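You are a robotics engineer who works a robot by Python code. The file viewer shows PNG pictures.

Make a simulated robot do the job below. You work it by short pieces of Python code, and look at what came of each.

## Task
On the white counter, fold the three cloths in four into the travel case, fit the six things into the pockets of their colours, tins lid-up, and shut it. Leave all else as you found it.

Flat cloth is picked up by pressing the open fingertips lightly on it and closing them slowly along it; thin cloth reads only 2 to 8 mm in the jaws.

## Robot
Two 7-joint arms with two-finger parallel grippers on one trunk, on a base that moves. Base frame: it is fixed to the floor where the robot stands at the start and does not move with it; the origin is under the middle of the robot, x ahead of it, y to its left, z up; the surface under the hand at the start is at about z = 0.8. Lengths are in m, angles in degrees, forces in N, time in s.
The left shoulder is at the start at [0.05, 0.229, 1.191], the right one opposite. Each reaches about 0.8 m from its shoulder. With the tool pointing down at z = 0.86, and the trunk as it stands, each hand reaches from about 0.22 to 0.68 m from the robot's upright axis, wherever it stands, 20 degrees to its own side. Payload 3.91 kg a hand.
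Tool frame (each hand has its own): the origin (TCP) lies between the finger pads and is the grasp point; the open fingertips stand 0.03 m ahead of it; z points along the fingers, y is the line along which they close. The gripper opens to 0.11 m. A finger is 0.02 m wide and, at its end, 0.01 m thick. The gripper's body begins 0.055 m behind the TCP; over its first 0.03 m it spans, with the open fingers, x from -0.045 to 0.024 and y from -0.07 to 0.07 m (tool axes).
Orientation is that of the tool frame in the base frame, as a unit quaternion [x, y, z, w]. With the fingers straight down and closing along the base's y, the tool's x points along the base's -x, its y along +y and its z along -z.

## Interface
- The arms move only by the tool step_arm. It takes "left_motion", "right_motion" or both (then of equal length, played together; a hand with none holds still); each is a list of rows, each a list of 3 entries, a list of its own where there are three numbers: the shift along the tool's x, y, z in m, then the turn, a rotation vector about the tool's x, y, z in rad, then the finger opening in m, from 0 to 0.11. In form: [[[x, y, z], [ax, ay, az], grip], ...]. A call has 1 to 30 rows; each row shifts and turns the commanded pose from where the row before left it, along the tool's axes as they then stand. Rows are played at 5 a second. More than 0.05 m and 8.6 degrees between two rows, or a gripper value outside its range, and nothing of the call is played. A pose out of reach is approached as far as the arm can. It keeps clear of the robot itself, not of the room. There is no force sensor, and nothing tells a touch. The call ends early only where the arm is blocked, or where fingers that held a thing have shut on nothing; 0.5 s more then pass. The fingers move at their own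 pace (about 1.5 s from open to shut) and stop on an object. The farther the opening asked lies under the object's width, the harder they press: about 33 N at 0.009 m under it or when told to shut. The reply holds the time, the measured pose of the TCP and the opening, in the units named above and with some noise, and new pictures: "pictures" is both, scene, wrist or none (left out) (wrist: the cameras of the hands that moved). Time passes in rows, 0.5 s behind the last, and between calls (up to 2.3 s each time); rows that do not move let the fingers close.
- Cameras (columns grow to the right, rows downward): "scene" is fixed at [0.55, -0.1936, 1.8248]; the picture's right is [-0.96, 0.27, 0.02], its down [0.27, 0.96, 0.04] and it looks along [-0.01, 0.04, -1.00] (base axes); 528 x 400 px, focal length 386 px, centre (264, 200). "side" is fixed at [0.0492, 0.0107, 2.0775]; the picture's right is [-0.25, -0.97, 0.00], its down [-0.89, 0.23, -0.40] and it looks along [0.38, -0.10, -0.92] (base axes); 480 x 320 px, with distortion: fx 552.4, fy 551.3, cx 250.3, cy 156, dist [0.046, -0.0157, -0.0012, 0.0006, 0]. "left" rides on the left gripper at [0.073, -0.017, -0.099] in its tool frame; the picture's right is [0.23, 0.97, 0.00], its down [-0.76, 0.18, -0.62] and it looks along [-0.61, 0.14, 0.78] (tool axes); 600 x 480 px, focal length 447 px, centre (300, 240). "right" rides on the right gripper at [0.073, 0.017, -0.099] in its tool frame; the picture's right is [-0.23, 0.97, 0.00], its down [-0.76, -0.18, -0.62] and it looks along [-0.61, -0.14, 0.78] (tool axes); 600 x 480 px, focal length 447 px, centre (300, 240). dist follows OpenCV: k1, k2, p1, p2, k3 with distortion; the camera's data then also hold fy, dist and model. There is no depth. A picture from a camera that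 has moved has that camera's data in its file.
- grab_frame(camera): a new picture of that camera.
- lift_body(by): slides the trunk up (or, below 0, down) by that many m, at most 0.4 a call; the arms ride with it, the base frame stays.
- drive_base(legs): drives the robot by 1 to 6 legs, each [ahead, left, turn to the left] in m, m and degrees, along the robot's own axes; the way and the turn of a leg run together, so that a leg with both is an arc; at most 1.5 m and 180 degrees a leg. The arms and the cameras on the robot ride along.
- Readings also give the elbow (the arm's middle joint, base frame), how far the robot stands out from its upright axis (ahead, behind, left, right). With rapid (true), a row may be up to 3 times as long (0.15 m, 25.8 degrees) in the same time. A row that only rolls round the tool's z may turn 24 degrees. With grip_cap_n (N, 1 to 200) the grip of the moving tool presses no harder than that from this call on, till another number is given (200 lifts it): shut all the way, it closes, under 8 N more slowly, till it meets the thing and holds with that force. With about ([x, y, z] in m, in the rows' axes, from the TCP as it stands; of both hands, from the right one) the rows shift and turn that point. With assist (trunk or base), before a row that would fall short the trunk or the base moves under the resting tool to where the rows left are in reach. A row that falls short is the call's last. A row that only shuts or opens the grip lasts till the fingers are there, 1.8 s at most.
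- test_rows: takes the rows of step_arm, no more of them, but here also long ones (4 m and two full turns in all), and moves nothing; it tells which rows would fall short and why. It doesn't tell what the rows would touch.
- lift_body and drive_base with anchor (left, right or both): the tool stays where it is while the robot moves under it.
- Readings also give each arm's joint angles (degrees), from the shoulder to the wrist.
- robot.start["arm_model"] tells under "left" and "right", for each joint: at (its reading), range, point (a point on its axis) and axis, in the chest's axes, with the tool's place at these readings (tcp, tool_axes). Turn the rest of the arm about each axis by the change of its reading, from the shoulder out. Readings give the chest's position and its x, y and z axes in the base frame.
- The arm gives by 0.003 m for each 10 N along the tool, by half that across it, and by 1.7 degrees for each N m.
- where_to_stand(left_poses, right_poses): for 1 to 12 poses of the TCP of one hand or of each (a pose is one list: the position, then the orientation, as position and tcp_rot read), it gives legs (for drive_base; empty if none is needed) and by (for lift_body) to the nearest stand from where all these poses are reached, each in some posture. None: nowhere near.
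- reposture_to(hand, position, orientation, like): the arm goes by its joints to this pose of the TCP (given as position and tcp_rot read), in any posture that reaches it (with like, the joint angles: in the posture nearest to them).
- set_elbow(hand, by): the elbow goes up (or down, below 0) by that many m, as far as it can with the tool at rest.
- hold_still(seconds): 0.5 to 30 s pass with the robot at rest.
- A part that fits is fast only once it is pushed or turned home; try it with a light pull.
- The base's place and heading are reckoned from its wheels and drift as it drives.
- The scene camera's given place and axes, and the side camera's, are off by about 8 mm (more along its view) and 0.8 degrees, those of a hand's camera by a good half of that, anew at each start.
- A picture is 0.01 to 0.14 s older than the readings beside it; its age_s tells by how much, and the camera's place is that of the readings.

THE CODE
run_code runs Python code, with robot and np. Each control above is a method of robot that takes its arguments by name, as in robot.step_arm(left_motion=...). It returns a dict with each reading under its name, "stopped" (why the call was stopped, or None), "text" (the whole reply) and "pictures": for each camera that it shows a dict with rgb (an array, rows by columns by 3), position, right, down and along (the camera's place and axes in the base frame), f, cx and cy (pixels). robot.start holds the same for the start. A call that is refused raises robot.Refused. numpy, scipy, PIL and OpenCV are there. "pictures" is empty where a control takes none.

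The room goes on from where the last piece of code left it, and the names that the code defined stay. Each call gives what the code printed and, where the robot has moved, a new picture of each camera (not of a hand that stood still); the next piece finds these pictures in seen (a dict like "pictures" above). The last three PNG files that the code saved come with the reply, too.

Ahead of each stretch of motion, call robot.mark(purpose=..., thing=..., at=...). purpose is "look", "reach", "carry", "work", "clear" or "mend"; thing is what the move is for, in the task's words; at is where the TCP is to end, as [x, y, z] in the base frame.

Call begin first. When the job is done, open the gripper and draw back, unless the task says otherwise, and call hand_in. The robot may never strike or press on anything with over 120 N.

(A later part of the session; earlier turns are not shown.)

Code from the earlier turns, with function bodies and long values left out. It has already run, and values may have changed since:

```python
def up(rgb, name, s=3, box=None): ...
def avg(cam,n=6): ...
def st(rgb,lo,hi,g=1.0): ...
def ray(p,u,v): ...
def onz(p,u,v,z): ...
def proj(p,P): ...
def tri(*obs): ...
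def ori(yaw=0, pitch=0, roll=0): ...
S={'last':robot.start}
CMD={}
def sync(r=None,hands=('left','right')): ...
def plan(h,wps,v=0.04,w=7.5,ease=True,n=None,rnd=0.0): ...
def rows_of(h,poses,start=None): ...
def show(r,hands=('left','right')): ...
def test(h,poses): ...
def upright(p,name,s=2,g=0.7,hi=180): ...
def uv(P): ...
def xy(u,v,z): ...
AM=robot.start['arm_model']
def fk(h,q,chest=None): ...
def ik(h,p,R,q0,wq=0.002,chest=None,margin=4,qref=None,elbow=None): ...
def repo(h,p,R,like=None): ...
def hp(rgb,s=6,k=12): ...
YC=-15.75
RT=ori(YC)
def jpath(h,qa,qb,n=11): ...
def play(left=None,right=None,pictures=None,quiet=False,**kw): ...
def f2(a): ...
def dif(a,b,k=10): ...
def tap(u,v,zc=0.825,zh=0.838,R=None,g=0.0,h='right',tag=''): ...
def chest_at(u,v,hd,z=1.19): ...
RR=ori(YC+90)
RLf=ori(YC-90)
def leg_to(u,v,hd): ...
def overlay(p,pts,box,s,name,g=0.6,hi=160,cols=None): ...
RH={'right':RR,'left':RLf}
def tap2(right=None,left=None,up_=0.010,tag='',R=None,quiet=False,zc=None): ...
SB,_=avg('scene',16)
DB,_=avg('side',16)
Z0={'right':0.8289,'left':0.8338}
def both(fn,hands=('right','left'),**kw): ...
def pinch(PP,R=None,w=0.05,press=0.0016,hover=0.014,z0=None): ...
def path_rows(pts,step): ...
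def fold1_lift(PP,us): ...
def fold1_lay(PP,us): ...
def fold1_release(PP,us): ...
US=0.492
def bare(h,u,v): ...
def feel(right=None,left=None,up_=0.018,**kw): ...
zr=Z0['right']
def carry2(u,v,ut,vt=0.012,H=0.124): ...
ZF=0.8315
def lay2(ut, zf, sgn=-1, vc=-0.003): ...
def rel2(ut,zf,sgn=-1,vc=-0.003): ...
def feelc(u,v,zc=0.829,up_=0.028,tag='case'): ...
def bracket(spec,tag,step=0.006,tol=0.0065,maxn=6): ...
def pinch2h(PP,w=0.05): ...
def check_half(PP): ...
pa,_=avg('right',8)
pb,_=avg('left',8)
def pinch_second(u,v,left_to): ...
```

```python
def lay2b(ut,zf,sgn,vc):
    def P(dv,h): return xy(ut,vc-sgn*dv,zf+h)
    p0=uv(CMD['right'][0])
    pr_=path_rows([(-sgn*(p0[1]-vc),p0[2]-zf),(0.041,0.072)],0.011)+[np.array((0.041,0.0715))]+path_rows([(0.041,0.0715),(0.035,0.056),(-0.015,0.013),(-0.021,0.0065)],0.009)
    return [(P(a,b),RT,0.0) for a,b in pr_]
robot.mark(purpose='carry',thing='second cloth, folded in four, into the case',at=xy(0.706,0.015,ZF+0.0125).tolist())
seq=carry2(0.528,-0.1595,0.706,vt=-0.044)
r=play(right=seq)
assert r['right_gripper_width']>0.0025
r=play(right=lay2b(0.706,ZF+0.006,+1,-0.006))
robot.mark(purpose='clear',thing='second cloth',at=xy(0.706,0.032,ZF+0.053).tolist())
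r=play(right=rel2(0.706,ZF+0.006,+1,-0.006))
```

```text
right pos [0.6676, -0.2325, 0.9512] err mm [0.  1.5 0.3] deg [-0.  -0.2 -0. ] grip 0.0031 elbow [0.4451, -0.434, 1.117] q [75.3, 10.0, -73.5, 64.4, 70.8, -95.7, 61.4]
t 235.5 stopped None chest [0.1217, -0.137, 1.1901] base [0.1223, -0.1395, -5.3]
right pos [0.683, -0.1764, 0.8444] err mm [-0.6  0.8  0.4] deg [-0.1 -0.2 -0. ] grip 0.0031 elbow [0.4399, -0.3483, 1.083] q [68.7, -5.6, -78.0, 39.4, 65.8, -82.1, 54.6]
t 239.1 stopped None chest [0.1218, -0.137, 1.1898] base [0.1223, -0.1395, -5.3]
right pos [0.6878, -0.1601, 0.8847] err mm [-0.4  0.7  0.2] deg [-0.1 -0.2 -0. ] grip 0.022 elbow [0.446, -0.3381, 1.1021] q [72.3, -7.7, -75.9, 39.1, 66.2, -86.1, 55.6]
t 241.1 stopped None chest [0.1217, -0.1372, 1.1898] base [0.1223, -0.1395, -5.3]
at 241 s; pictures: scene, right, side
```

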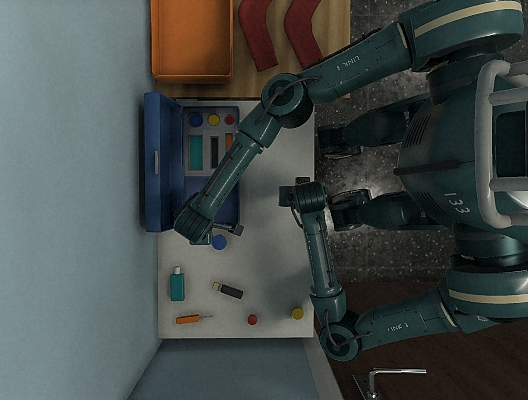

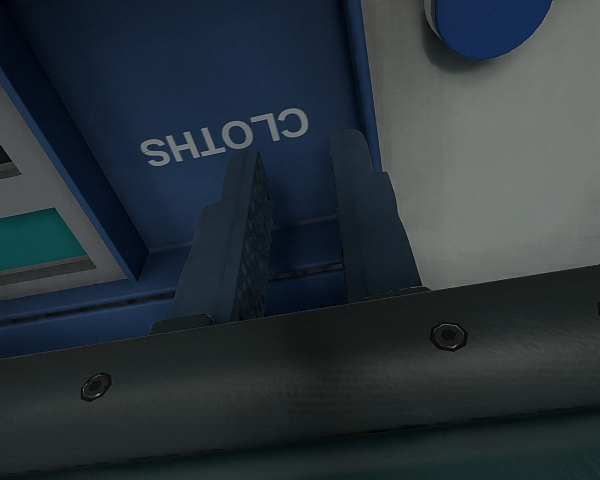

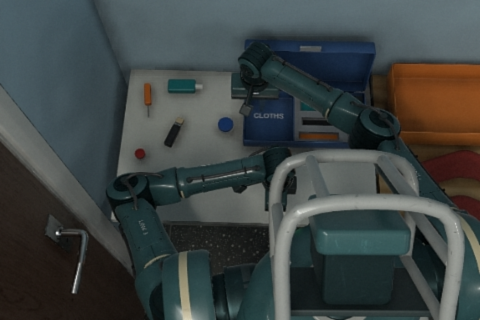

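```python
robot.mark(purpose='look',thing='second cloth, the fold by touch',at=xy(0.70,0.0,ZF+0.004).tolist())
r=play(right=[(xy(0.70,0.034,ZF+0.052),RT,0.0),(xy(0.695,0.036,ZF+0.045),RT,0.0)],quiet=True)
for p in [(0.695,0.038),(0.718,0.010),(0.732,-0.028),(0.681,-0.028),(0.681,0.016),(0.645,0.0)]: feelc(*p,zc=0.8305,up_=0.035)
```

```text
u 0.6941 v 0.0386 z 832.3 (press 1.8)
u 0.7183 v 0.0107 z 836.8 (press 6.3)
u 0.7317 v -0.0277 z 835.1 (press 4.6)
u 0.6805 v -0.0275 z 835.1 (press 4.6)
u 0.6812 v 0.0167 z 835.4 (press 4.9)
u 0.6440 v 0.0001 z 832.2 (press 1.7)
at 250 s; pictures: scene, right, side
```

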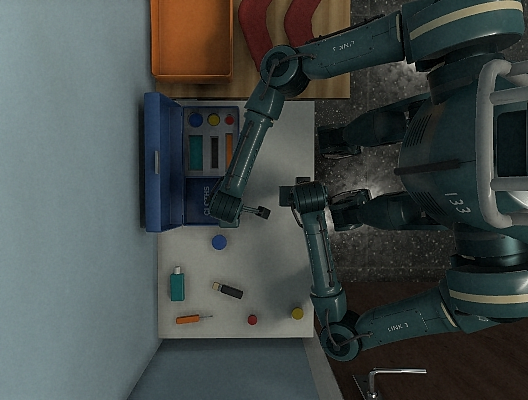

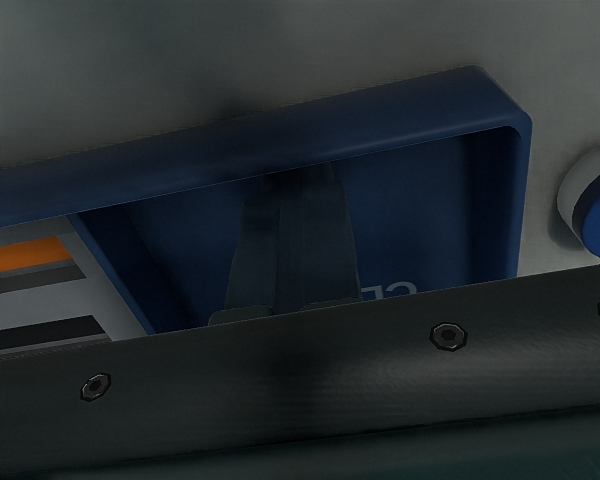

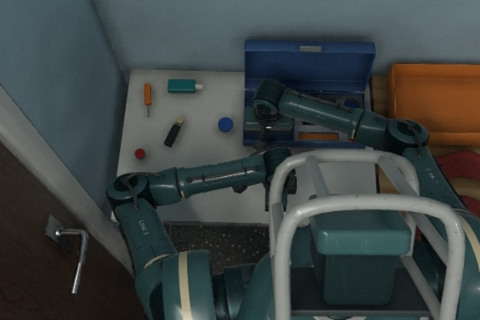

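```python
for p in [(0.698,0.010),(0.710,0.026),(0.718,-0.008),(0.70,-0.047)]: feelc(*p,zc=0.8305,up_=0.035)
```

```text
u 0.6979 v 0.0103 z 835.9 (press 5.4)
u 0.7095 v 0.0268 z 836.0 (press 5.5)
u 0.7179 v -0.0073 z 836.5 (press 6.0)
u 0.6990 v -0.0469 z 834.2 (press 3.7)
at 255 s; pictures: scene, right, side
```

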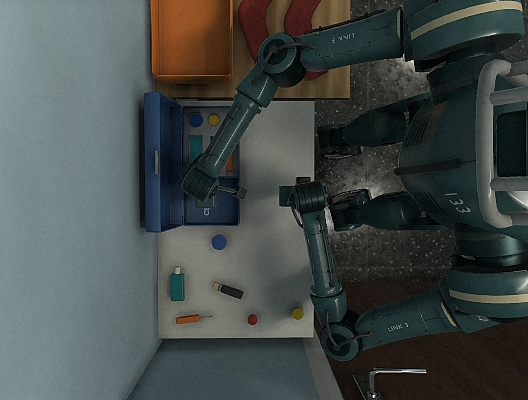

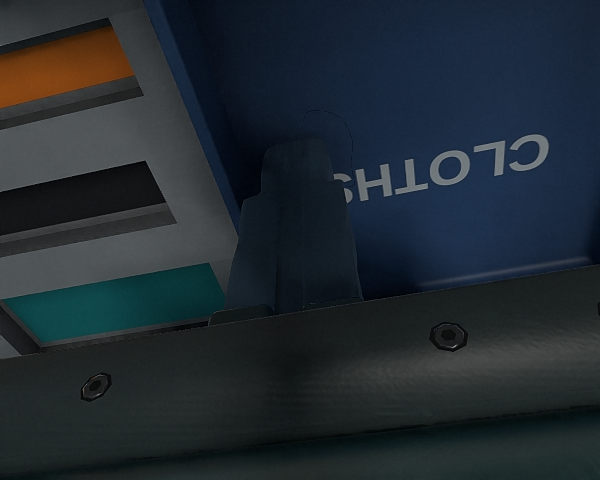

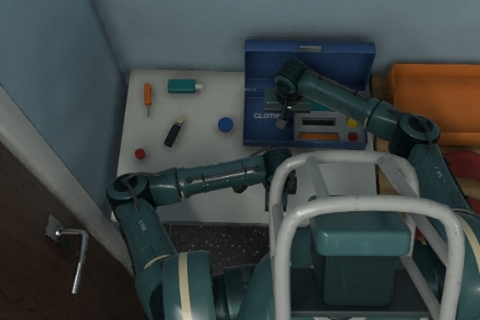

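```python
robot.mark(purpose='clear',thing='second cloth',at=xy(0.55,-0.29,0.87).tolist())
pRs=[(xy(0.70,-0.046,0.85),RT,0.0),(xy(0.70,-0.046,0.875),RT,0.0)]
keep=list(CMD['right']); CMD['right']=list(pRs[-1])
pRs+=plan('right',[(xy(0.68,-0.08,0.895),ori(YC+10)),(xy(0.59,-0.22,0.89),ori(YC+65)),(xy(0.56,-0.29,0.87),RR)],w=8,v=0.035,rnd=1); CMD['right']=keep
r=play(right=pRs)
robot.mark(purpose='reach',thing='third cloth',at=xy(0.522,0.122,0.8322).tolist())
r=robot.set_elbow(hand='left',by=-0.11); S['last']=r; show(r,['left']); print(uv(r['left_elbow']))
r=play(left=plan('left',[(xy(0.522,0.06,0.853),RLf,0.09)],n=4,ease=False)); print(uv(r['left_elbow']))
```

```text
right pos [0.4597, -0.4299, 0.8706] err mm [-0.6  1.2  0.6] deg [ 0.2 -0.   0.1] grip 0.0 elbow [0.2641, -0.6501, 1.1211] q [63.2, 63.3, -84.9, 119.8, 69.9, -79.7, -22.0]
t 258.8 stopped None chest [0.1219, -0.1372, 1.19] base [0.1223, -0.1395, -5.3]
left pos [0.4523, -0.1483, 0.8647] err mm [ 0.6 -0.1 -0.3] deg [0.  0.  0.2] grip 0.0 elbow [0.377, 0.12, 0.9421] q [33.9, 12.8, -59.1, 112.0, 39.1, -114.9, -29.0]
t 260.1 stopped None chest [0.1219, -0.1371, 1.1906] base [0.1223, -0.1395, -5.3]
[0.3303 0.2178 0.9421]
left pos [0.5195, -0.0834, 0.8532] err mm [0.8 0.5 0.2] deg [-0.1 -0.1  0.2] grip 0.09 elbow [0.408, 0.1911, 0.9912] q [43.7, 27.0, -62.5, 107.0, 51.4, -102.3, -35.0]
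t 261.4 stopped None chest [0.1218, -0.1372, 1.1902] base [0.1223, -0.1395, -5.3]
[0.3408 0.2947 0.9912]
at 261 s; pictures: scene, right, left, side
```

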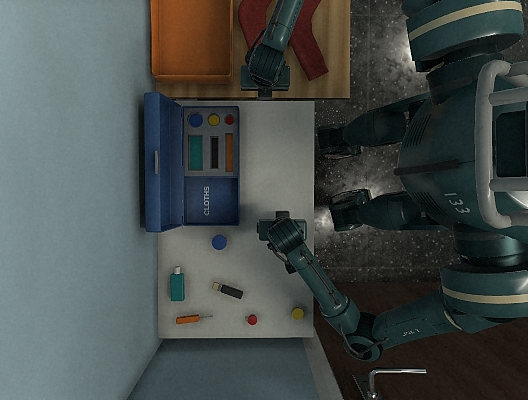

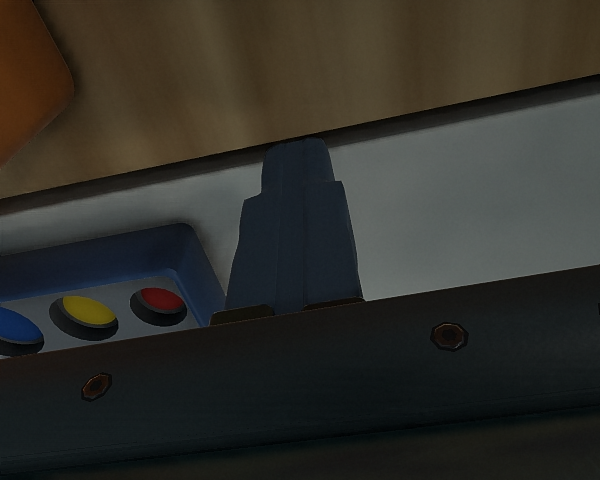

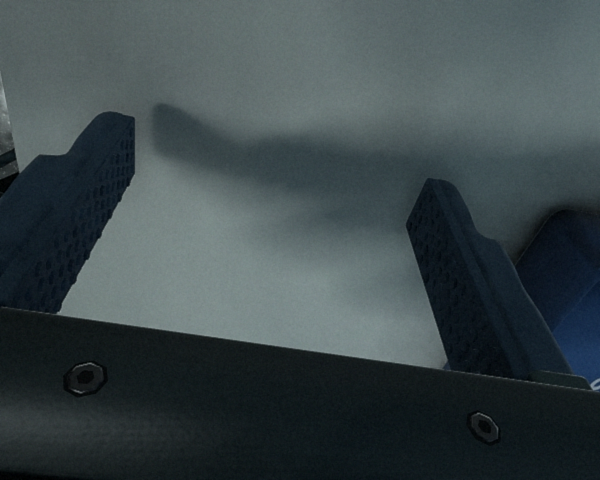

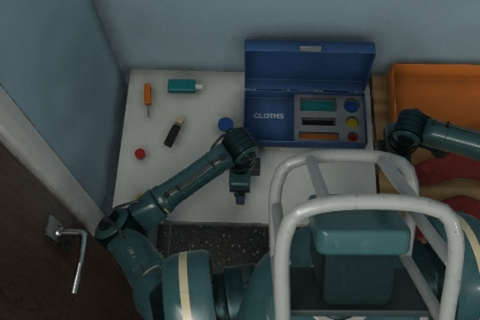

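```python
RD=ori(YC-90,-19)
pLs=plan('left',[(xy(0.52,0.118,0.85),RD,0.09)],n=4,ease=False)+[(xy(0.52,0.118,z),RD,0.09) for z in (0.843,0.838,0.8335)]
pRs=plan('right',[(xy(0.53,-0.335,0.87),RR)],n=5)
test('left',pLs)
r=play(left=pLs,right=pRs); print(uv(r['left_position']),uv(r['left_elbow']))
```

```text
every row is in reach
left pos [0.5337, -0.0277, 0.8364] err mm [ 1.2 -0.1  2.9] deg [-0.4  0.2  0.1] grip 0.09 elbow [0.4431, 0.2031, 1.0449] q [58.2, 30.5, -84.6, 104.5, 51.8, -103.1, -27.5]
right pos [0.4182, -0.4646, 0.8709] err mm [-1.   1.7  0.9] deg [ 0.2 -0.   0.1] grip 0.0 elbow [0.2131, -0.6701, 1.1403] q [61.0, 74.0, -85.7, 126.1, 69.2, -75.9, -25.2]
t 263.0 stopped None chest [0.1212, -0.1374, 1.1897] base [0.1223, -0.1395, -5.3]
[0.5212 0.1182 0.8364] [0.3713 0.3157 1.0449]
at 263 s; pictures: scene, right, left, side
```

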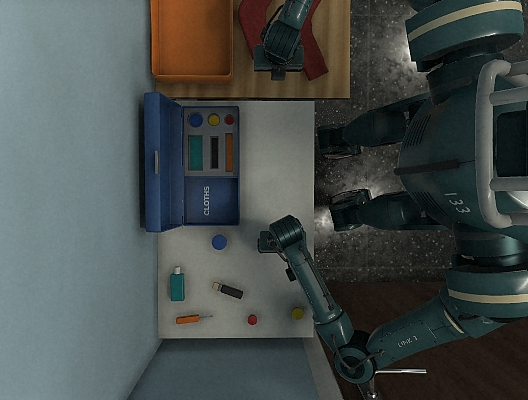

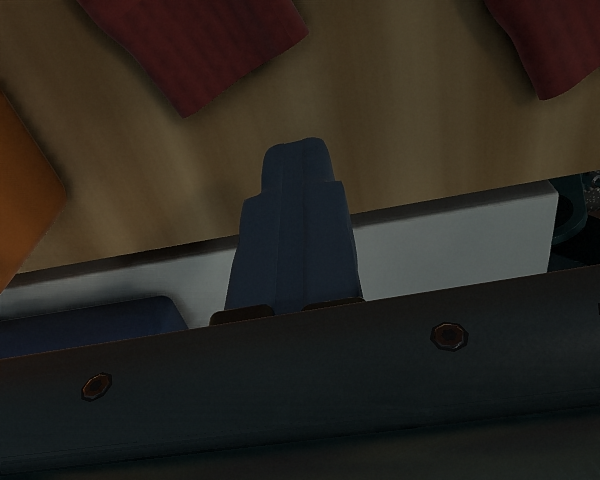

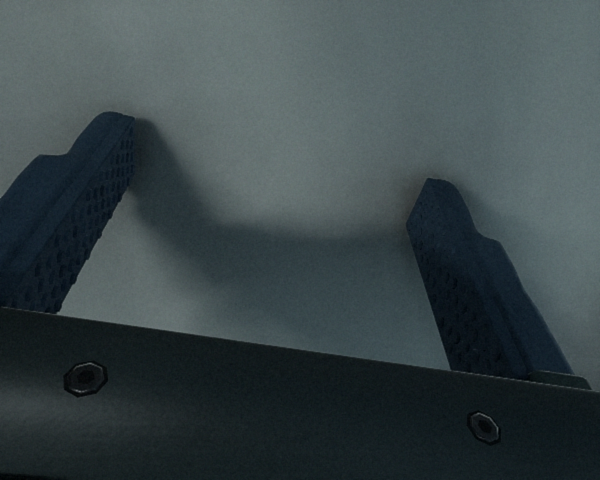

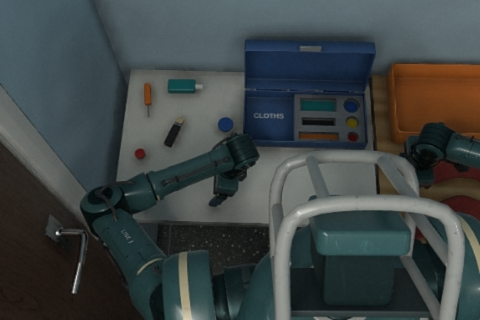

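```python
robot.mark(purpose='work',thing='third cloth, drawn to the folding place',at=xy(0.52,-0.165,0.834).tolist())
pLs=plan('left',[(xy(0.52,-0.165,0.834),RD,0.09)],v=0.012); print(len(pLs))
test('left',pLs)
r=play(left=pLs); print(uv(r['left_position']),uv(r['left_elbow']))
```

```text
26
every row is in reach
left pos [0.4565, -0.3003, 0.8361] err mm [ 0.8 -0.3  2.1] deg [-0.2  0.3  0.1] grip 0.09 elbow [0.4318, -0.0631, 1.0559] q [62.3, -20.0, -94.3, 64.2, 59.3, -102.5, -14.1]
t 268.6 stopped None chest [0.1217, -0.1372, 1.1894] base [0.1223, -0.1395, -5.3]
[ 0.5209 -0.1651  0.8361] [0.4327 0.0565 1.0559]
at 269 s; pictures: scene, left, side
```

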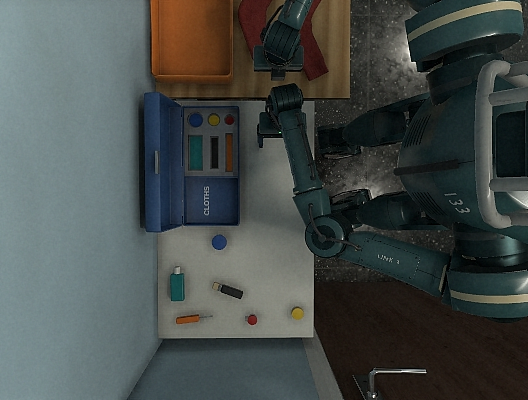

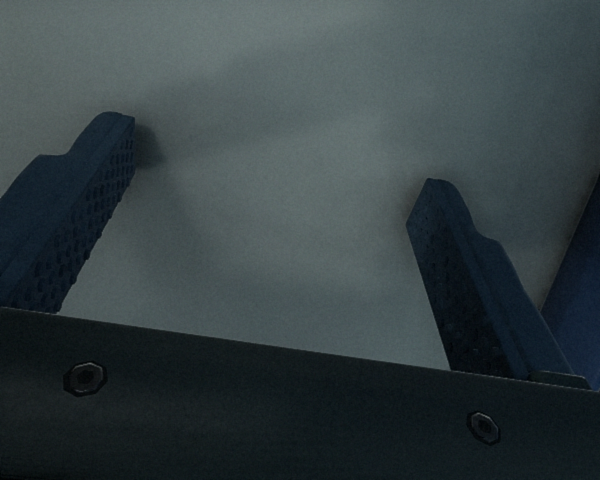

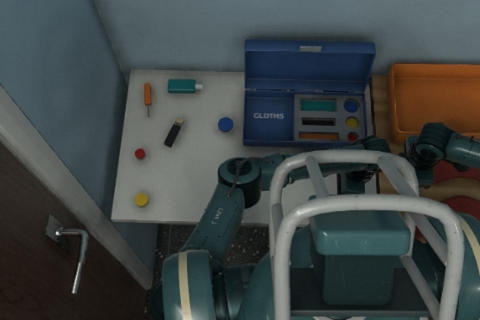

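```python
robot.mark(purpose='look',thing='third cloth, its edges by touch',at=xy(0.525,-0.019,0.834).tolist())
pLs=[(xy(0.52,-0.165,0.843),RD,0.09),(xy(0.52,-0.165,0.856),RD,0.09)]
keep=list(CMD['left']); CMD['left']=list(pLs[-1]); pLs+=plan('left',[(xy(0.525,-0.06,0.858),RLf,0.0),(xy(0.525,-0.019,0.85),RLf,0.0)],n=8); CMD['left']=keep
pRs=[tuple(CMD['right'])]*3+plan('right',[(xy(0.52,-0.185,0.847),RR,0.0)],n=7)
r=play(left=pLs,right=pRs)
side=bracket({'right':dict(axis='v',fix=0.52,x0=-0.185,out=-1),'left':dict(axis='v',fix=0.525,x0=-0.019,out=1,lim=0.03)},'c3 side')
print(uv(S['last']['left_elbow']))
```

```text
left pos [0.5, -0.1618, 0.8506] err mm [-0.1 -1.   0.6] deg [-0.2  0.3  0.1] grip 0.0 elbow [0.4641, 0.136, 1.0462] q [61.2, 17.8, -85.1, 100.4, 62.1, -90.9, -19.1]
right pos [0.4497, -0.3177, 0.8477] err mm [-0.6  1.5  0.7] deg [0.1 0.1 0.1] grip 0.0 elbow [0.3351, -0.5919, 1.077] q [61.0, 44.6, -88.2, 119.8, 62.6, -84.4, -3.3]
t 271.1 stopped None chest [0.1219, -0.1375, 1.1902] base [0.1223, -0.1395, -5.3]
R u 0.5188 v -0.1844  h -0.2 | L u 0.5259 v -0.0202  h 1.2
R u 0.5197 v -0.1777  h 0.7 | L u 0.5259 v -0.0138  h 1.2
L u 0.5249 v -0.0015  h -0.0
L u 0.5252 v -0.0074  h -0.0
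c3 side {'right': (-0.179, -0.185), 'left': (-0.013, -0.006999999999999999)}
[0.402  0.265  1.0401]
at 275 s; pictures: scene, right, left, side
```

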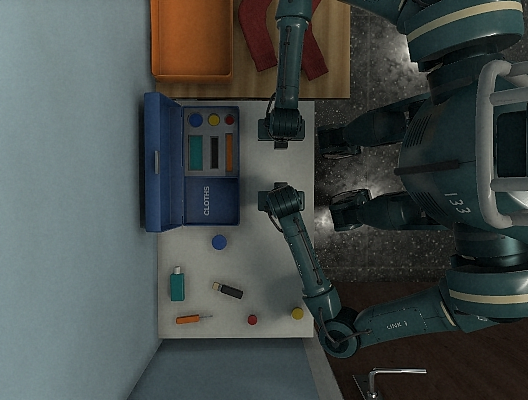

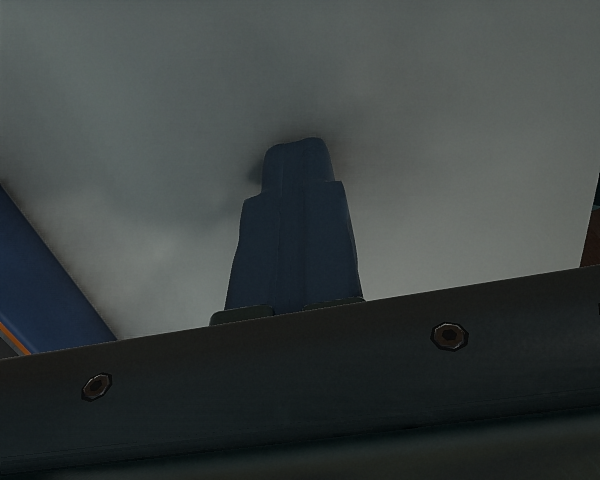

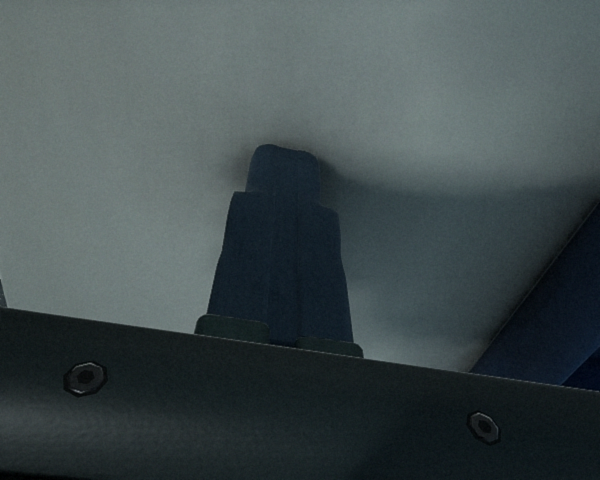

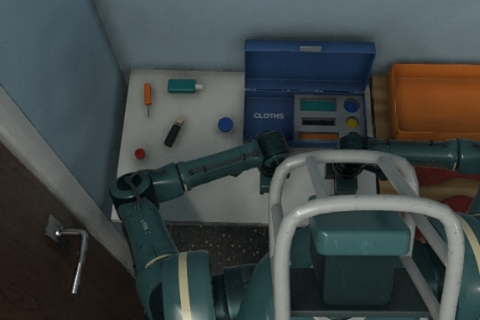

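```python
far=bracket({'right':dict(axis='u',fix=-0.152,x0=0.597,out=1,lim=0.604),'left':dict(axis='u',fix=-0.041,x0=0.601,out=1,lim=0.607)},'c3 far')
def thr(b,out):
    return (b[0]+b[1])/2 if None not in b else (b[0]+0.003*out if b[1] is None else b[1]-0.003*out)
fr,fl=thr(far['right'],1),thr(far['left'],1)
near=bracket({'right':dict(axis='u',fix=-0.152,x0=fr-0.167+0.003,out=-1,lim=0.42),'left':dict(axis='u',fix=-0.041,x0=fl-0.169+0.003,out=-1,lim=0.42)},'c3 near')
print(uv(S['last']['left_elbow']))
```

```text
R u 0.5965 v -0.1506  h 1.1 | L u 0.6018 v -0.0419  h 1.2
R u 0.6024 v -0.1509  h 0.8 | L u 0.6082 v -0.0423  h 1.0
R u 0.6032 v -0.1505  h 0.8
c3 far {'right': (0.604, None), 'left': (0.607, None)}
R u 0.4426 v -0.1502  h 0.7 | L u 0.4441 v -0.0411  h 1.0
R u 0.4362 v -0.1505  h 0.6 | L u 0.4384 v -0.0408  h -0.1
R u 0.4242 v -0.1505  h 0.0
R u 0.4310 v -0.1507  h 0.1
c3 near {'right': (0.43699999999999994, 0.43099999999999994), 'left': (0.44399999999999995, 0.43799999999999994)}
[0.3933 0.2564 1.0211]
at 284 s; pictures: scene, right, left, side
```

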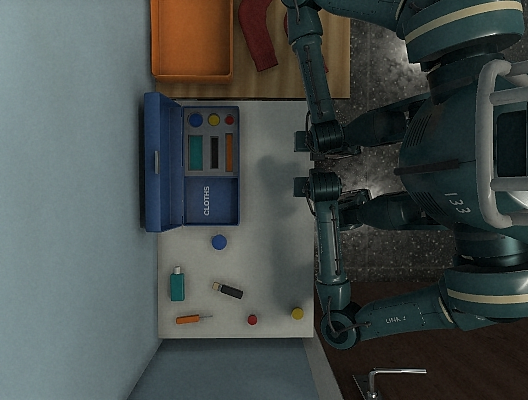

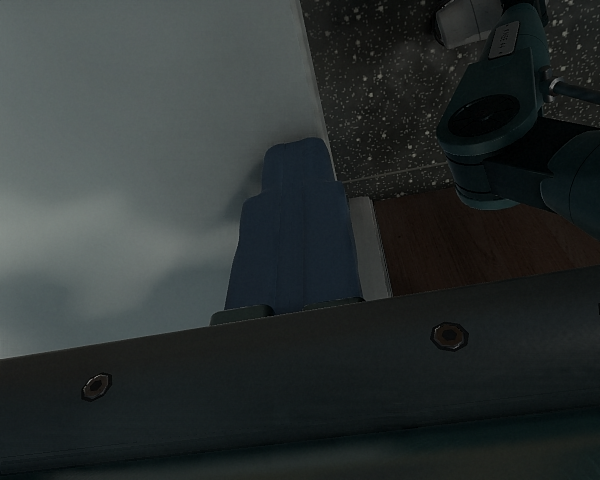

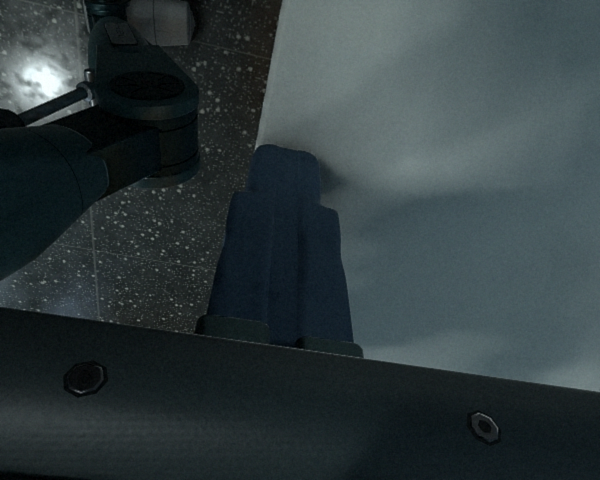

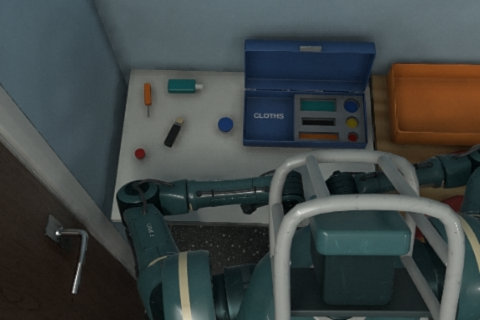

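```python
def pinch2h(PP,w=0.05):
    def fn(h):
        u,v=PP[h]; p0=uv(CMD[h][0]); zt=Z0[h]+0.013
        seq=[(xy(p0[0],p0[1],zt),RH[h],0.0)]
        for t in (0.2,0.5,0.8,1.0): seq.append((xy(p0[0]+(u-p0[0])*t,p0[1]+(v-p0[1])*t,zt+0.002),RH[h],w))
        seq+=[(xy(u,v,Z0[h]+d),RH[h],w) for d in (0.009,0.003,-0.0016)]
        return seq
    r=both(fn)
    assert min(r['left_gripper_width'],r['right_gripper_width'])>w-0.003
    return both(lambda h:[(CMD[h][0],CMD[h][1],g) for g in (0.04,0.03,0.02,0.01,0.0)])
PP={'right':(0.5203,-0.152),'left':(0.5258,-0.0405)}
robot.mark(purpose='reach',thing='third cloth',at=xy(0.5203,-0.152,0.8273).tolist())
r=pinch2h(PP)
assert 0.0015<r['left_gripper_width']<0.004 and 0.0015<r['right_gripper_width']<0.004
robot.mark(purpose='work',thing='third cloth, fold in half',at=xy(US+0.06,-0.152,0.8334).tolist())
r=fold1_lift(PP,US); print(uv(r['left_elbow']))
assert r['left_gripper_width']>0.001 and r['right_gripper_width']>0.001
r=fold1_lay(PP,US)
robot.mark(purpose='clear',thing='third cloth',at=xy(US+0.082,-0.152,0.874).tolist())
r=fold1_release(PP,US)
robot.mark(purpose='look',thing='third cloth, the fold by touch',at=xy(0.54,-0.152,0.831).tolist())
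hs=check_half(PP)
```

```text
left pos [0.4954, -0.1828, 0.8349] err mm [ 0.3 -1.1  2.7] deg [-0.2 -0.1 -0.1] grip 0.0499 elbow [0.4622, 0.1159, 1.0378] q [59.7, 14.0, -86.3, 96.2, 60.3, -89.1, -18.8]
right pos [0.4598, -0.2862, 0.8299] err mm [0.3 1.3 2.6] deg [ 0.2 -0.   0.1] grip 0.0499 elbow [0.3541, -0.5649, 1.0622] q [59.8, 37.7, -89.5, 114.4, 60.7, -83.7, -1.6]
t 286.1 stopped None chest [0.1211, -0.137, 1.1912] base [0.1223, -0.1395, -5.3]
left pos [0.4951, -0.1827, 0.8349] err mm [ 0.  -1.   2.7] deg [-0.3 -0.1  0.1] grip 0.0024 elbow [0.4622, 0.1159, 1.0378] q [59.7, 14.1, -86.4, 96.5, 60.1, -89.1, -18.6]
right pos [0.4597, -0.2861, 0.8296] err mm [0.2 1.4 2.3] deg [0.  0.  0.1] grip 0.0022 elbow [0.3541, -0.5638, 1.062] q [59.8, 37.7, -89.4, 114.3, 60.8, -83.8, -1.6]
t 302.1 stopped None chest [0.1213, -0.1371, 1.1909] base [0.1223, -0.1395, -5.3]
left pos [0.4572, -0.1713, 0.9011] err mm [ 0.9 -0.5  0.3] deg [0.1 0.1 0.1] grip 0.0024 elbow [0.4701, 0.1269, 1.056] q [63.0, 16.2, -82.3, 110.2, 65.6, -98.5, -9.8]
right pos [0.4206, -0.2753, 0.8963] err mm [-0.1  1.3  0.4] deg [0.  0.2 0.1] grip 0.0022 elbow [0.3599, -0.57, 1.0799] q [63.7, 38.7, -85.4, 127.5, 66.5, -92.8, 7.8]
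t 304.2 stopped None chest [0.1216, -0.1375, 1.191] base [0.1223, -0.1395, -5.3]
[0.418  0.2497 1.056 ]
left pos [0.5258, -0.1907, 0.8388] err mm [ 0.2 -0.4  0.5] deg [-0.2  0.1  0.1] grip 0.0024 elbow [0.4669, 0.1041, 1.044] q [61.1, 11.8, -84.5, 89.5, 61.5, -88.9, -23.7]
right pos [0.4904, -0.2947, 0.834] err mm [0.4 1.4 0.6] deg [-0.2  0.   0.1] grip 0.0022 elbow [0.3589, -0.5622, 1.0649] q [60.8, 37.1, -87.0, 108.9, 63.3, -83.8, -6.9]
t 306.8 stopped None chest [0.1214, -0.1374, 1.191] base [0.1223, -0.1395, -5.3]
left pos [0.5474, -0.197, 0.8797] err mm [ 0.7 -0.7  0.9] deg [-0.2  0.1  0.1] grip 0.0277 elbow [0.479, 0.0962, 1.068] q [65.9, 10.5, -82.1, 87.5, 66.0, -92.0, -25.4]
right pos [0.5114, -0.3011, 0.874] err mm [0.2 1.  0.1] deg [-0.1  0.1  0.1] grip 0.0275 elbow [0.3691, -0.564, 1.0881] q [66.1, 37.4, -84.9, 108.2, 69.0, -86.9, -9.0]
t 308.9 stopped None chest [0.1216, -0.1374, 1.191] base [0.1223, -0.1395, -5.3]
R u 0.5780 v -0.1504  h 0.9 | L u 0.5843 v -0.0410  h 0.4
R u 0.5027 v -0.1505  h 1.2 | L u 0.5091 v -0.0414  h 1.4
R u 0.4838 v -0.1506  h -0.2 | L u 0.4903 v -0.0406  h 0.0
at 313 s; pictures: scene, right, left, side
```

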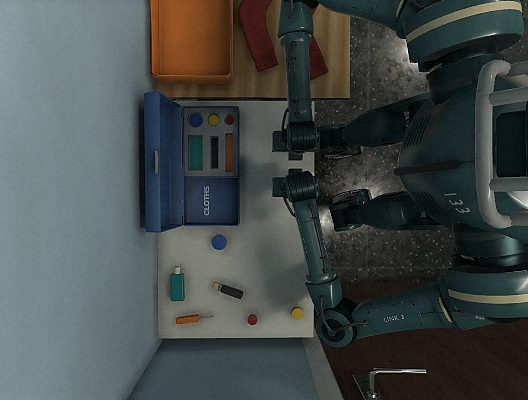

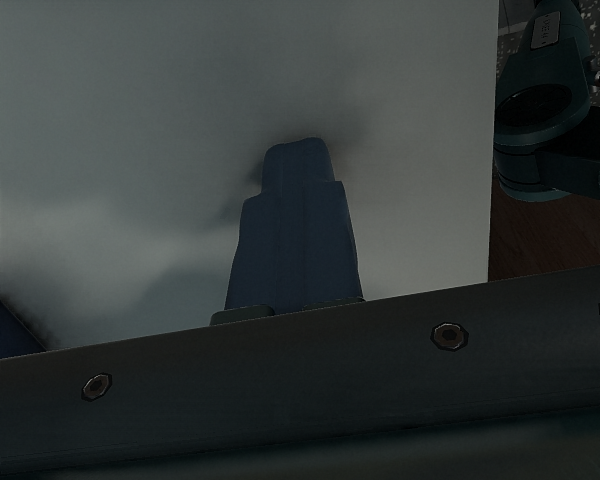

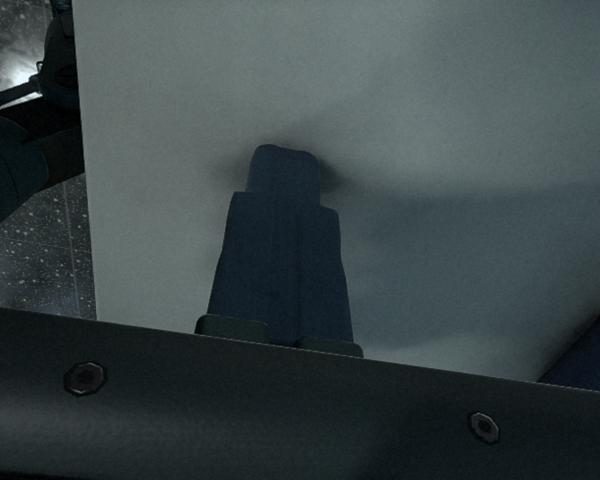

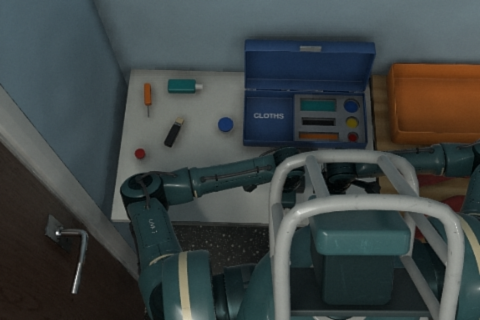

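```python
HPL=np.array([[x,y,0.03] for x in (-.01,.01) for y in (-.012,.012)]+[[0.092,-0.017,-0.09],[0.075,-0.017,-0.12]]+[[x,y,z] for x in (-.045,.024) for y in (-.06,.06) for z in (-.055,-.11)])
def clear_counter(P,rad=0.0):
    q=uv(P); du=0.42-q[0]; dz=q[2]-0.83
    if q[2]<0.76: dz=0.76-q[2]
    return (np.hypot(max(du,0),max(dz,0)) if (du>0 or dz>0) else max(du,dz))-rad
def score(qa,qb,h='left',verbose=False,n=15):
    mc=1;mv=-1;dev=0;mb=1
    Pa=fk(h,qa)[0];Pb=fk(h,qb)[0]; d=(Pb-Pa)/np.linalg.norm(Pb-Pa)
    c=np.array(S['last']['chest position']);A=np.array(S['last']['chest axes'])
    for t in np.linspace(0,1,n):
        P,Q,pp=fk(h,qa*(1-t)+qb*t); H=[P+Q@x for x in HPL]
        cc=min([clear_counter(x) for x in H]+[clear_counter(pp[5],0.045),clear_counter(pp[3],0.06)])
        vv=max([uv(x)[1] for x in H]+[uv(pp[3])[1]+0.06,uv(pp[5])[1]+0.045])
        bb=min(np.hypot((A@(x-c))[0]/0.17,(A@(x-c))[1]/0.20) for x in H)
        e=P-Pa; dev=max(dev,np.linalg.norm(e-d*(e@d))); mc=min(mc,cc); mv=max(mv,vv); mb=min(mb,bb) if t>0 else bb
        if verbose: print(uv(P),'clr %.3f v %.3f body %.2f'%(cc,vv,bb),'elb',uv(pp[3]))
    return mc,mv,dev,mb
pUp=xy(0.47,-0.03,0.90)
qa,e,a,_=ik('left',pUp,RLf,S['last']['left_joint angles']); print(qa.round(0))
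rng=np.random.default_rng(0); best=[]
chB=chest_at(0.20,0.0,40)
for i in range(1500):
    qb=np.array([rng.uniform(-55,15),rng.uniform(5,25),rng.uniform(-45,20),rng.uniform(20,130),rng.uniform(-20,60),rng.uniform(-90,-10),rng.uniform(-90,30)])
    P,Q,pp=fk('left',qb,chB); H=[P+Q@x for x in HPL]
    vB=max([uv(x)[1] for x in H]+[uv(pp[3])[1]+0.06,uv(pp[5])[1]+0.045]); uB=max(uv(x)[0] for x in H)
    if vB>0.34 or uB>0.25: continue
    mc,mv,dev,mb=score(qa,qb,n=11)
    best.append((min(mc-0.0,0.36-mv,0.19-dev,(mb-1.05)*0.2),mc,mv,dev,mb,vB,qb))
best.sort(key=lambda b:-b[0]); print(len(best))
for b in best[:6]: print(np.round(b[:6],3),b[6].round(0))
```

```text
[ 63.  19. -83. 115.  65. -98.  -8.]
445
[-0.03  -0.027  0.323  0.08   0.901  0.333] [-46.  11.   3. 110.  44. -65.  27.]
[-0.031 -0.02   0.323  0.086  0.895  0.311] [-51.  21.  -7. 122.  33. -52. -26.]
[-0.037 -0.023  0.323  0.072  0.867  0.31 ] [-47.  24. -16. 126.   4. -77. -69.]
[-0.041 -0.041  0.323  0.111  0.906  0.307] [-51.  21.  -6.  97.  60. -25. -63.]
[-0.045 -0.045  0.323  0.091  0.962  0.335] [-47.  14.   0. 108.  33. -51.  17.]
[-0.045 -0.045  0.323  0.153  1.091  0.32 ] [-32.  24. -32.  76. -18. -77.  16.]
at 313 s; pictures: none, as the robot has not moved
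```

```python
from scipy.optimize import minimize
def obj(qb,qa):
    rg=np.array(AM['left']['range']); pen=np.sum(np.maximum(0,rg[:,0]+8-qb)+np.maximum(0,qb-rg[:,1]+8))*0.01
    P,Q,pp=fk('left',qb,chB); H=[P+Q@x for x in HPL]
    vB=max([uv(x)[1] for x in H]+[uv(pp[3])[1]+0.06,uv(pp[5])[1]+0.045]); uB=max(uv(x)[0] for x in H)
    mc,mv,dev,mb=score(qa,qb,n=11)
    return -(min(mc,0.36-mv,0.19-dev,(mb-1.1)*0.2,0.35-vB,0.27-uB,0.03))+pen
for pUp in (xy(0.49,-0.04,0.90),):
    qa,e,a,_=ik('left',pUp,RLf,S['last']['left_joint angles']); print(qa.round(0))
    for q0 in ([-50,15,5,132,10,-95,-10],[-45,20,0,125,30,-90,-60]):
        s=minimize(obj,np.array(q0,float),args=(qa,),method='Nelder-Mead',options=dict(maxfev=350,initial_simplex=np.array([q0]+[np.array(q0)+10*np.eye(7)[i] for i in range(7)],float)))
        print(s.fun,s.x.round(0)); score(qa,s.x,verbose=True,n=11)
        P,Q,pp=fk('left',s.x,chB); print(' at stand B',uv(P),uv(pp[3]),uv(pp[5]))
```

```text
[ 63.  16. -83. 109.  66. -98. -10.]
0.0036216359373392737 [ -51.   18.    7.  136.   23. -106.  -15.]
[ 0.49 -0.04  0.9 ] clr 0.040 v 0.310 body 1.62 elb [0.4186 0.2502 1.0572]
[ 0.4701 -0.0582  0.8926] clr 0.031 v 0.307 body 1.53 elb [0.3886 0.2466 1.0086]
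[ 0.4548 -0.0652  0.8855] clr 0.023 v 0.302 body 1.47 elb [0.35   0.2419 0.9666]
[ 0.4422 -0.0611  0.8753] clr 0.012 v 0.296 body 1.40 elb [0.3041 0.2363 0.9327]
[ 0.4286 -0.0462  0.86  ] clr -0.004 v 0.290 body 1.34 elb [0.2524 0.23   0.9083]
[ 0.4101 -0.0216  0.8393] clr -0.003 v 0.283 body 1.27 elb [0.1968 0.2234 0.8942]
[0.383  0.0113 0.815 ] clr 0.009 v 0.277 body 1.20 elb [0.1394 0.2168 0.8912]
[0.3446 0.0506 0.7909] clr -0.001 v 0.270 body 1.13 elb [0.0823 0.2104 0.8995]
[0.2943 0.0946 0.7716] clr 0.049 v 0.265 body 1.08 elb [0.0276 0.2046 0.919 ]
[0.2334 0.1414 0.7624] clr 0.102 v 0.260 body 1.10 elb [-0.0225  0.1997  0.9489]
[0.1659 0.1895 0.7678] clr 0.164 v 0.266 body 1.21 elb [-0.0659  0.1961  0.9884]
 at stand B [0.0707 0.2574 0.7677] [-0.1336  0.1481  0.9884] [0.117  0.3086 0.9447]
0.005767675783203474 [-44.  22.   1. 136.  29. -97. -51.]
[ 0.49 -0.04  0.9 ] clr 0.040 v 0.310 body 1.62 elb [0.4186 0.2502 1.0572]
[ 0.4707 -0.0575  0.8924] clr 0.031 v 0.309 body 1.52 elb [0.3899 0.2488 1.0117]
[ 0.4558 -0.0653  0.8857] clr 0.023 v 0.306 body 1.45 elb [0.3537 0.2464 0.972 ]
[ 0.4438 -0.0633  0.8771] clr 0.015 v 0.303 body 1.40 elb [0.3109 0.2432 0.9395]
[ 0.4322 -0.0518  0.8646] clr 0.002 v 0.299 body 1.35 elb [0.263  0.2394 0.9153]
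[ 0.4178 -0.0315  0.8477] clr -0.006 v 0.295 body 1.31 elb [0.2115 0.2353 0.9001]
[ 0.3977 -0.0034  0.8271] clr 0.009 v 0.291 body 1.25 elb [0.1582 0.231  0.8946]
[0.3696 0.0311 0.8054] clr 0.004 v 0.287 body 1.19 elb [0.1046 0.2269 0.899 ]
[0.3322 0.0706 0.7856] clr 0.014 v 0.283 body 1.12 elb [0.0527 0.2233 0.9131]
[0.2861 0.1136 0.7715] clr 0.055 v 0.280 body 1.07 elb [0.0043 0.2203 0.9366]
[0.2332 0.1588 0.7668] clr 0.103 v 0.278 body 1.09 elb [-0.039   0.2183  0.9687]
 at stand B [0.1444 0.2641 0.7666] [-0.1213  0.1807  0.9687] [0.1493 0.3108 0.9508]
at 313 s; pictures: none, as the robot has not moved
```

```python
print('handle bend',uv(tri((SB,372,372),(DB,85,235))[0]),'tip',uv(tri((SB,426,371),(DB,75,292))[0]),'rose',uv(tri((SB,370,396),(DB,58,232))[0]))
qa,e,a,_=ik('left',xy(0.485,-0.03,0.92),RLf,S['last']['left_joint angles']); print(qa.round(0))
qP=np.array([-54,15,4,134,23,-98,-15.])
score(qa,qP,verbose=True,n=11)
for st_ in ((0.20,0.0,40),(0.20,-0.02,42),(0.21,-0.02,45)):
    P,Q,pp=fk('left',qP,chest_at(*st_)); H=np.array([uv(P+Q@x) for x in HPL]); print(st_,uv(P),'elb',uv(pp[3]),'wr',uv(pp[5]),'hand vmax',H[:,1].max().round(3),'umax',H[:,0].max().round(3))
```

```text
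handle bend [0.3323 0.3619 1.0056] tip [0.2186 0.3595 1.0138] rose [0.3368 0.4146 1.0074]
[  65.   18.  -81.  113.   68. -100.   -9.]
[ 0.485 -0.03   0.92 ] clr 0.060 v 0.320 body 1.60 elb [0.4185 0.2599 1.0661]
[ 0.4653 -0.0523  0.9081] clr 0.046 v 0.314 body 1.50 elb [0.3896 0.2537 1.0144]
[ 0.4498 -0.0647  0.8977] clr 0.035 v 0.306 body 1.45 elb [0.3509 0.2462 0.9695]
[ 0.4369 -0.0666  0.8852] clr 0.022 v 0.298 body 1.37 elb [0.304  0.2375 0.9332]
[ 0.4236 -0.0579  0.868 ] clr 0.005 v 0.288 body 1.29 elb [0.2506 0.2281 0.9071]
[ 0.4061 -0.0394  0.8452] clr 0.000 v 0.278 body 1.22 elb [0.1929 0.2181 0.8923]
[ 0.3803 -0.0121  0.8179] clr 0.011 v 0.268 body 1.13 elb [0.133  0.2081 0.8896]
[0.3427 0.0224 0.7893] clr 0.002 v 0.258 body 1.03 elb [0.0734 0.1984 0.8992]
[0.2918 0.0627 0.7645] clr 0.051 v 0.249 body 0.96 elb [0.0167 0.1893 0.9211]
[0.2283 0.1071 0.749 ] clr 0.111 v 0.241 body 0.95 elb [-0.0347  0.1813  0.9544]
[0.1554 0.1541 0.7483] clr 0.179 v 0.239 body 1.05 elb [-0.0785  0.1746  0.998 ]
(0.2, 0.0, 40) [0.0793 0.2214 0.7482] elb [-0.1339  0.1232  0.9981] wr [0.1104 0.2828 0.9253] hand vmax 0.323 umax 0.159
(0.2, -0.02, 42) [0.0716 0.197  0.7482] elb [-0.138   0.0913  0.9981] wr [0.1007 0.2594 0.9253] hand vmax 0.3 umax 0.151
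(0.21, -0.02, 45) [0.0705 0.1897 0.7482] elb [-0.1333  0.0733  0.9981] wr [0.0962 0.2536 0.9253] hand vmax 0.295 umax 0.15
at 313 s; pictures: none, as the robot has not moved
```

```python
robot.mark(purpose='clear',thing='third cloth; left hand to its rest',at=[0.19,0.13,0.77])
pl_=uv(CMD['left'][0]); pr_=uv(CMD['right'][0])
pLs=plan('left',[(xy(pl_[0],pl_[1],0.87),RLf),(xy(0.485,-0.03,0.92),RLf)],v=0.03)
pRs=plan('right',[(xy(pr_[0],pr_[1],0.855),RR),(xy(0.525,-0.185,0.86),ori(YC+75))],n=len(pLs))
r=play(left=pLs,right=pRs)
qP=np.array([-51,18,7,135,23,-104,-15.])
P,Q,pp=fk('left',qP); print(P)
r=repo('left',P,Q,qP); print(r['stands out'])
```

```text
left pos [0.4586, -0.1614, 0.9203] err mm [-0.  -0.9  0.3] deg [-0.2  0.1  0. ] grip 0.0 elbow [0.4729, 0.1349, 1.064] q [64.7, 17.8, -80.4, 112.9, 67.9, -100.4, -9.3]
right pos [0.4555, -0.3199, 0.8601] err mm [0.4 0.7 0.1] deg [-0.1  0.1  0.2] grip 0.0 elbow [0.333, -0.5932, 1.0751] q [60.2, 44.8, -84.4, 119.9, 64.0, -87.0, 10.1]
t 314.7 stopped None chest [0.1219, -0.1372, 1.1898] base [0.1223, -0.1395, -5.3]
[0.2098 0.1371 0.7613]
left pos [0.2096, 0.1369, 0.7615] err mm [-0.2 -0.2  0.2] deg [ 0.1 -0.1  0. ] grip 0.0 elbow [-0.01, 0.2131, 0.9932] q [-51.3, 19.7, 6.4, 135.0, 24.2, -103.0, -13.5]
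t 319.1 stopped None chest [0.1219, -0.1372, 1.1903] base [0.1223, -0.1395, -5.3]
[0.41, 0.3, 0.4, 0.49]
at 319 s; pictures: scene, right, left, side
```

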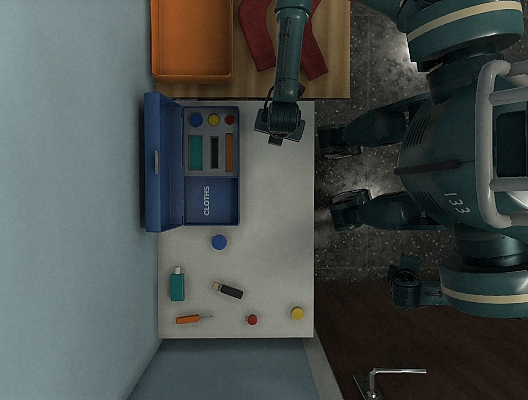

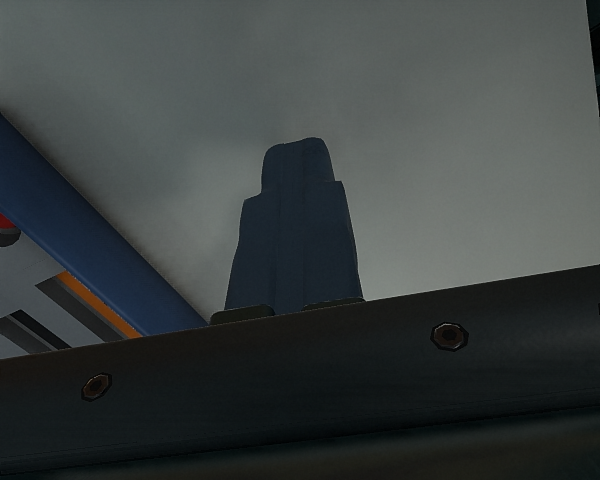

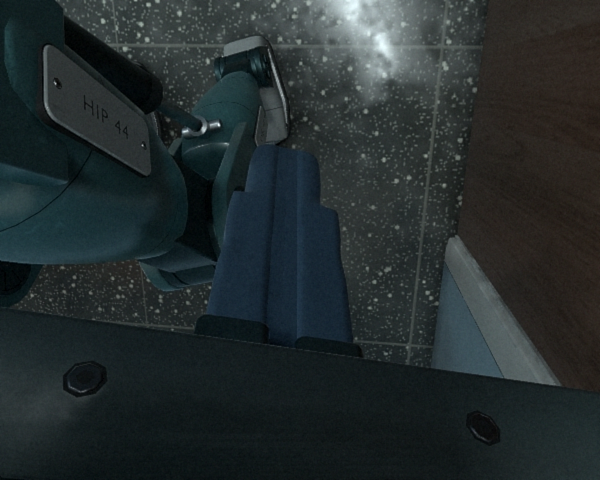

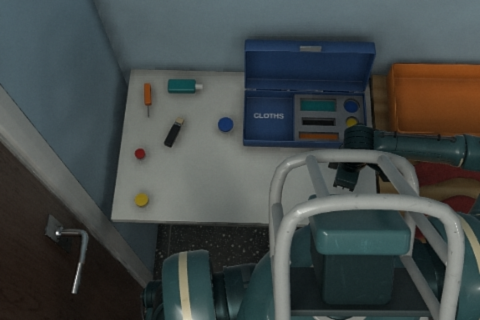

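```python
SC_,_=avg('scene',16); DC_,_=avg('side',16)
u,v=0.534,-0.097
robot.mark(purpose='reach',thing='third cloth',at=xy(u,v,0.8273).tolist())
pRs=plan('right',[(xy(u,v-0.02,0.86),ori(YC+20),0.05),(xy(u,v,0.852),RT,0.05)],w=8,rnd=1)
pRs+=[(xy(u,v,Z0['right']+d),RT,0.05) for d in (0.014,0.008,0.003,-0.0016,-0.0016)]
r=play(right=pRs)
r=play(right=[(CMD['right'][0],RT,g) for g in (0.035,0.018,0.0)])
```

```text
right pos [0.4879, -0.2366, 0.8302] err mm [0.3 1.7 2.9] deg [ 0.  0. -0.] grip 0.0497 elbow [0.365, -0.511, 1.016] q [51.8, 26.2, -77.7, 105.4, 55.8, -92.9, 84.6]
t 322.4 stopped None chest [0.1214, -0.1372, 1.1898] base [0.1223, -0.1395, -5.3]
right pos [0.4882, -0.2361, 0.8303] err mm [0.6 2.2 3. ] deg [-0.3 -0.4 -0. ] grip 0.0029 elbow [0.364, -0.511, 1.015] q [51.7, 26.4, -77.6, 105.7, 55.4, -92.7, 84.8]
t 328.8 stopped None chest [0.1216, -0.1371, 1.1897] base [0.1223, -0.1395, -5.3]
at 329 s; pictures: scene, right, side
```

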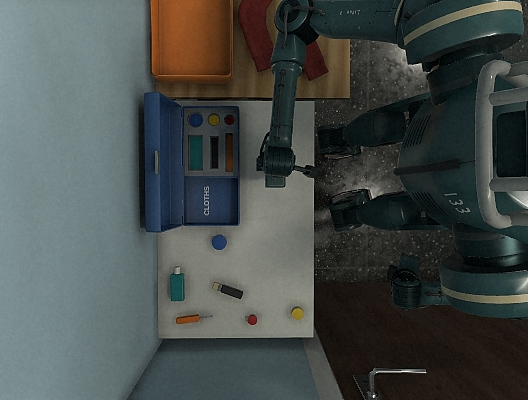

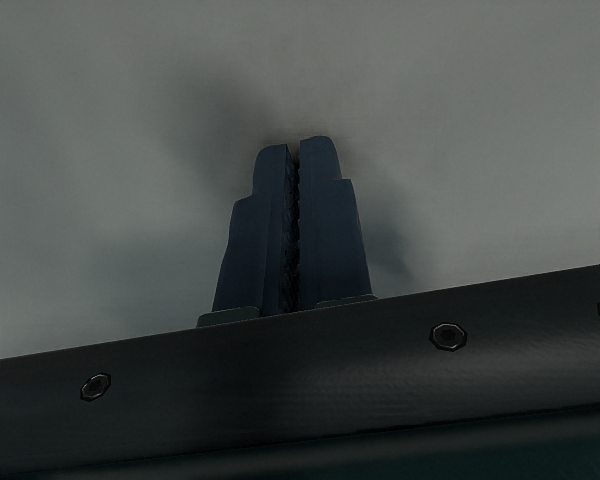

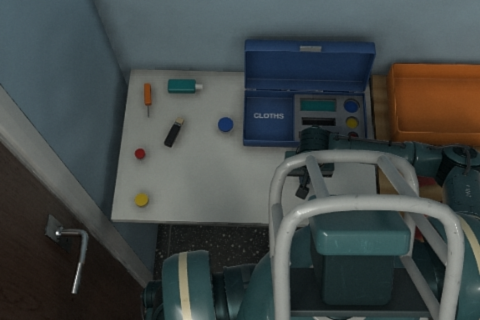

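```python
robot.mark(purpose='carry',thing='third cloth, folded in four, into the case',at=xy(0.705,-0.024,ZF+0.0155).tolist())
zf3=ZF+0.009
def carry3(u,v,ut,vt,H=0.128):
    pts=path_rows([(u,v,zr),(u,v,zr+0.06)],0.011)+path_rows([(u,v,zr+0.06),(u+0.005,v,zr+0.10),(u+0.03,v+0.01,zr+H),(ut-0.03,vt-0.05,zr+H),(ut,vt-0.012,zr+H)],0.018)+path_rows([(ut,vt-0.012,zr+H),(ut,vt,zr+H-0.002)],0.006)
    return [(xy(*p),RT,0.0) for p in pts]
r=play(right=carry3(0.534,-0.097,0.705,0.018))
assert r['right_gripper_width']>0.0025
r=play(right=lay2(0.705,zf3))
robot.mark(purpose='clear',thing='third cloth',at=xy(0.705,-0.041,zf3+0.047).tolist())
r=play(right=rel2(0.705,zf3))
robot.mark(purpose='look',thing='third cloth, the fold by touch',at=xy(0.70,0.0,ZF+0.005).tolist())
r=play(right=[(xy(0.715,-0.038,zf3+0.046),RT,0.0),(xy(0.73,-0.03,zf3+0.04),RT,0.0)],quiet=True)
for p in [(0.732,-0.028),(0.718,0.010),(0.692,0.041),(0.681,0.016),(0.681,-0.028),(0.644,-0.005)]: feelc(*p,zc=0.8308,up_=0.042)
```

```text
right pos [0.6835, -0.1732, 0.9552] err mm [0.1 0.8 0.3] deg [ 0.1 -0.1 -0. ] grip 0.0029 elbow [0.454, -0.3671, 1.1311] q [78.0, -2.4, -74.6, 49.4, 70.4, -93.9, 59.7]
t 333.8 stopped None chest [0.1219, -0.1373, 1.1904] base [0.1223, -0.1395, -5.3]
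right pos [0.6718, -0.2134, 0.8468] err mm [-0.2  1.1 -0.2] deg [-0.  -0.1 -0. ] grip 0.0029 elbow [0.438, -0.3978, 1.0781] q [68.0, 3.6, -79.1, 51.7, 67.0, -83.5, 57.6]
t 337.5 stopped None chest [0.1219, -0.1373, 1.1908] base [0.1223, -0.1395, -5.3]
right pos [0.6674, -0.2302, 0.887] err mm [-0.   0.6 -0.5] deg [-0.  -0.1 -0. ] grip 0.0218 elbow [0.4391, -0.4252, 1.091] q [70.4, 8.5, -76.9, 60.0, 68.2, -88.7, 59.8]
t 339.4 stopped None chest [0.122, -0.1373, 1.1908] base [0.1223, -0.1395, -5.3]
u 0.7323 v -0.0270 z 836.8 (press 6.0)
u 0.7177 v 0.0111 z 837.9 (press 7.1)
u 0.6918 v 0.0422 z 834.1 (press 3.3)
u 0.6810 v 0.0172 z 836.7 (press 5.9)
u 0.6810 v -0.0271 z 836.6 (press 5.8)
u 0.6432 v -0.0039 z 832.1 (press 1.3)
at 348 s; pictures: scene, right, side
```

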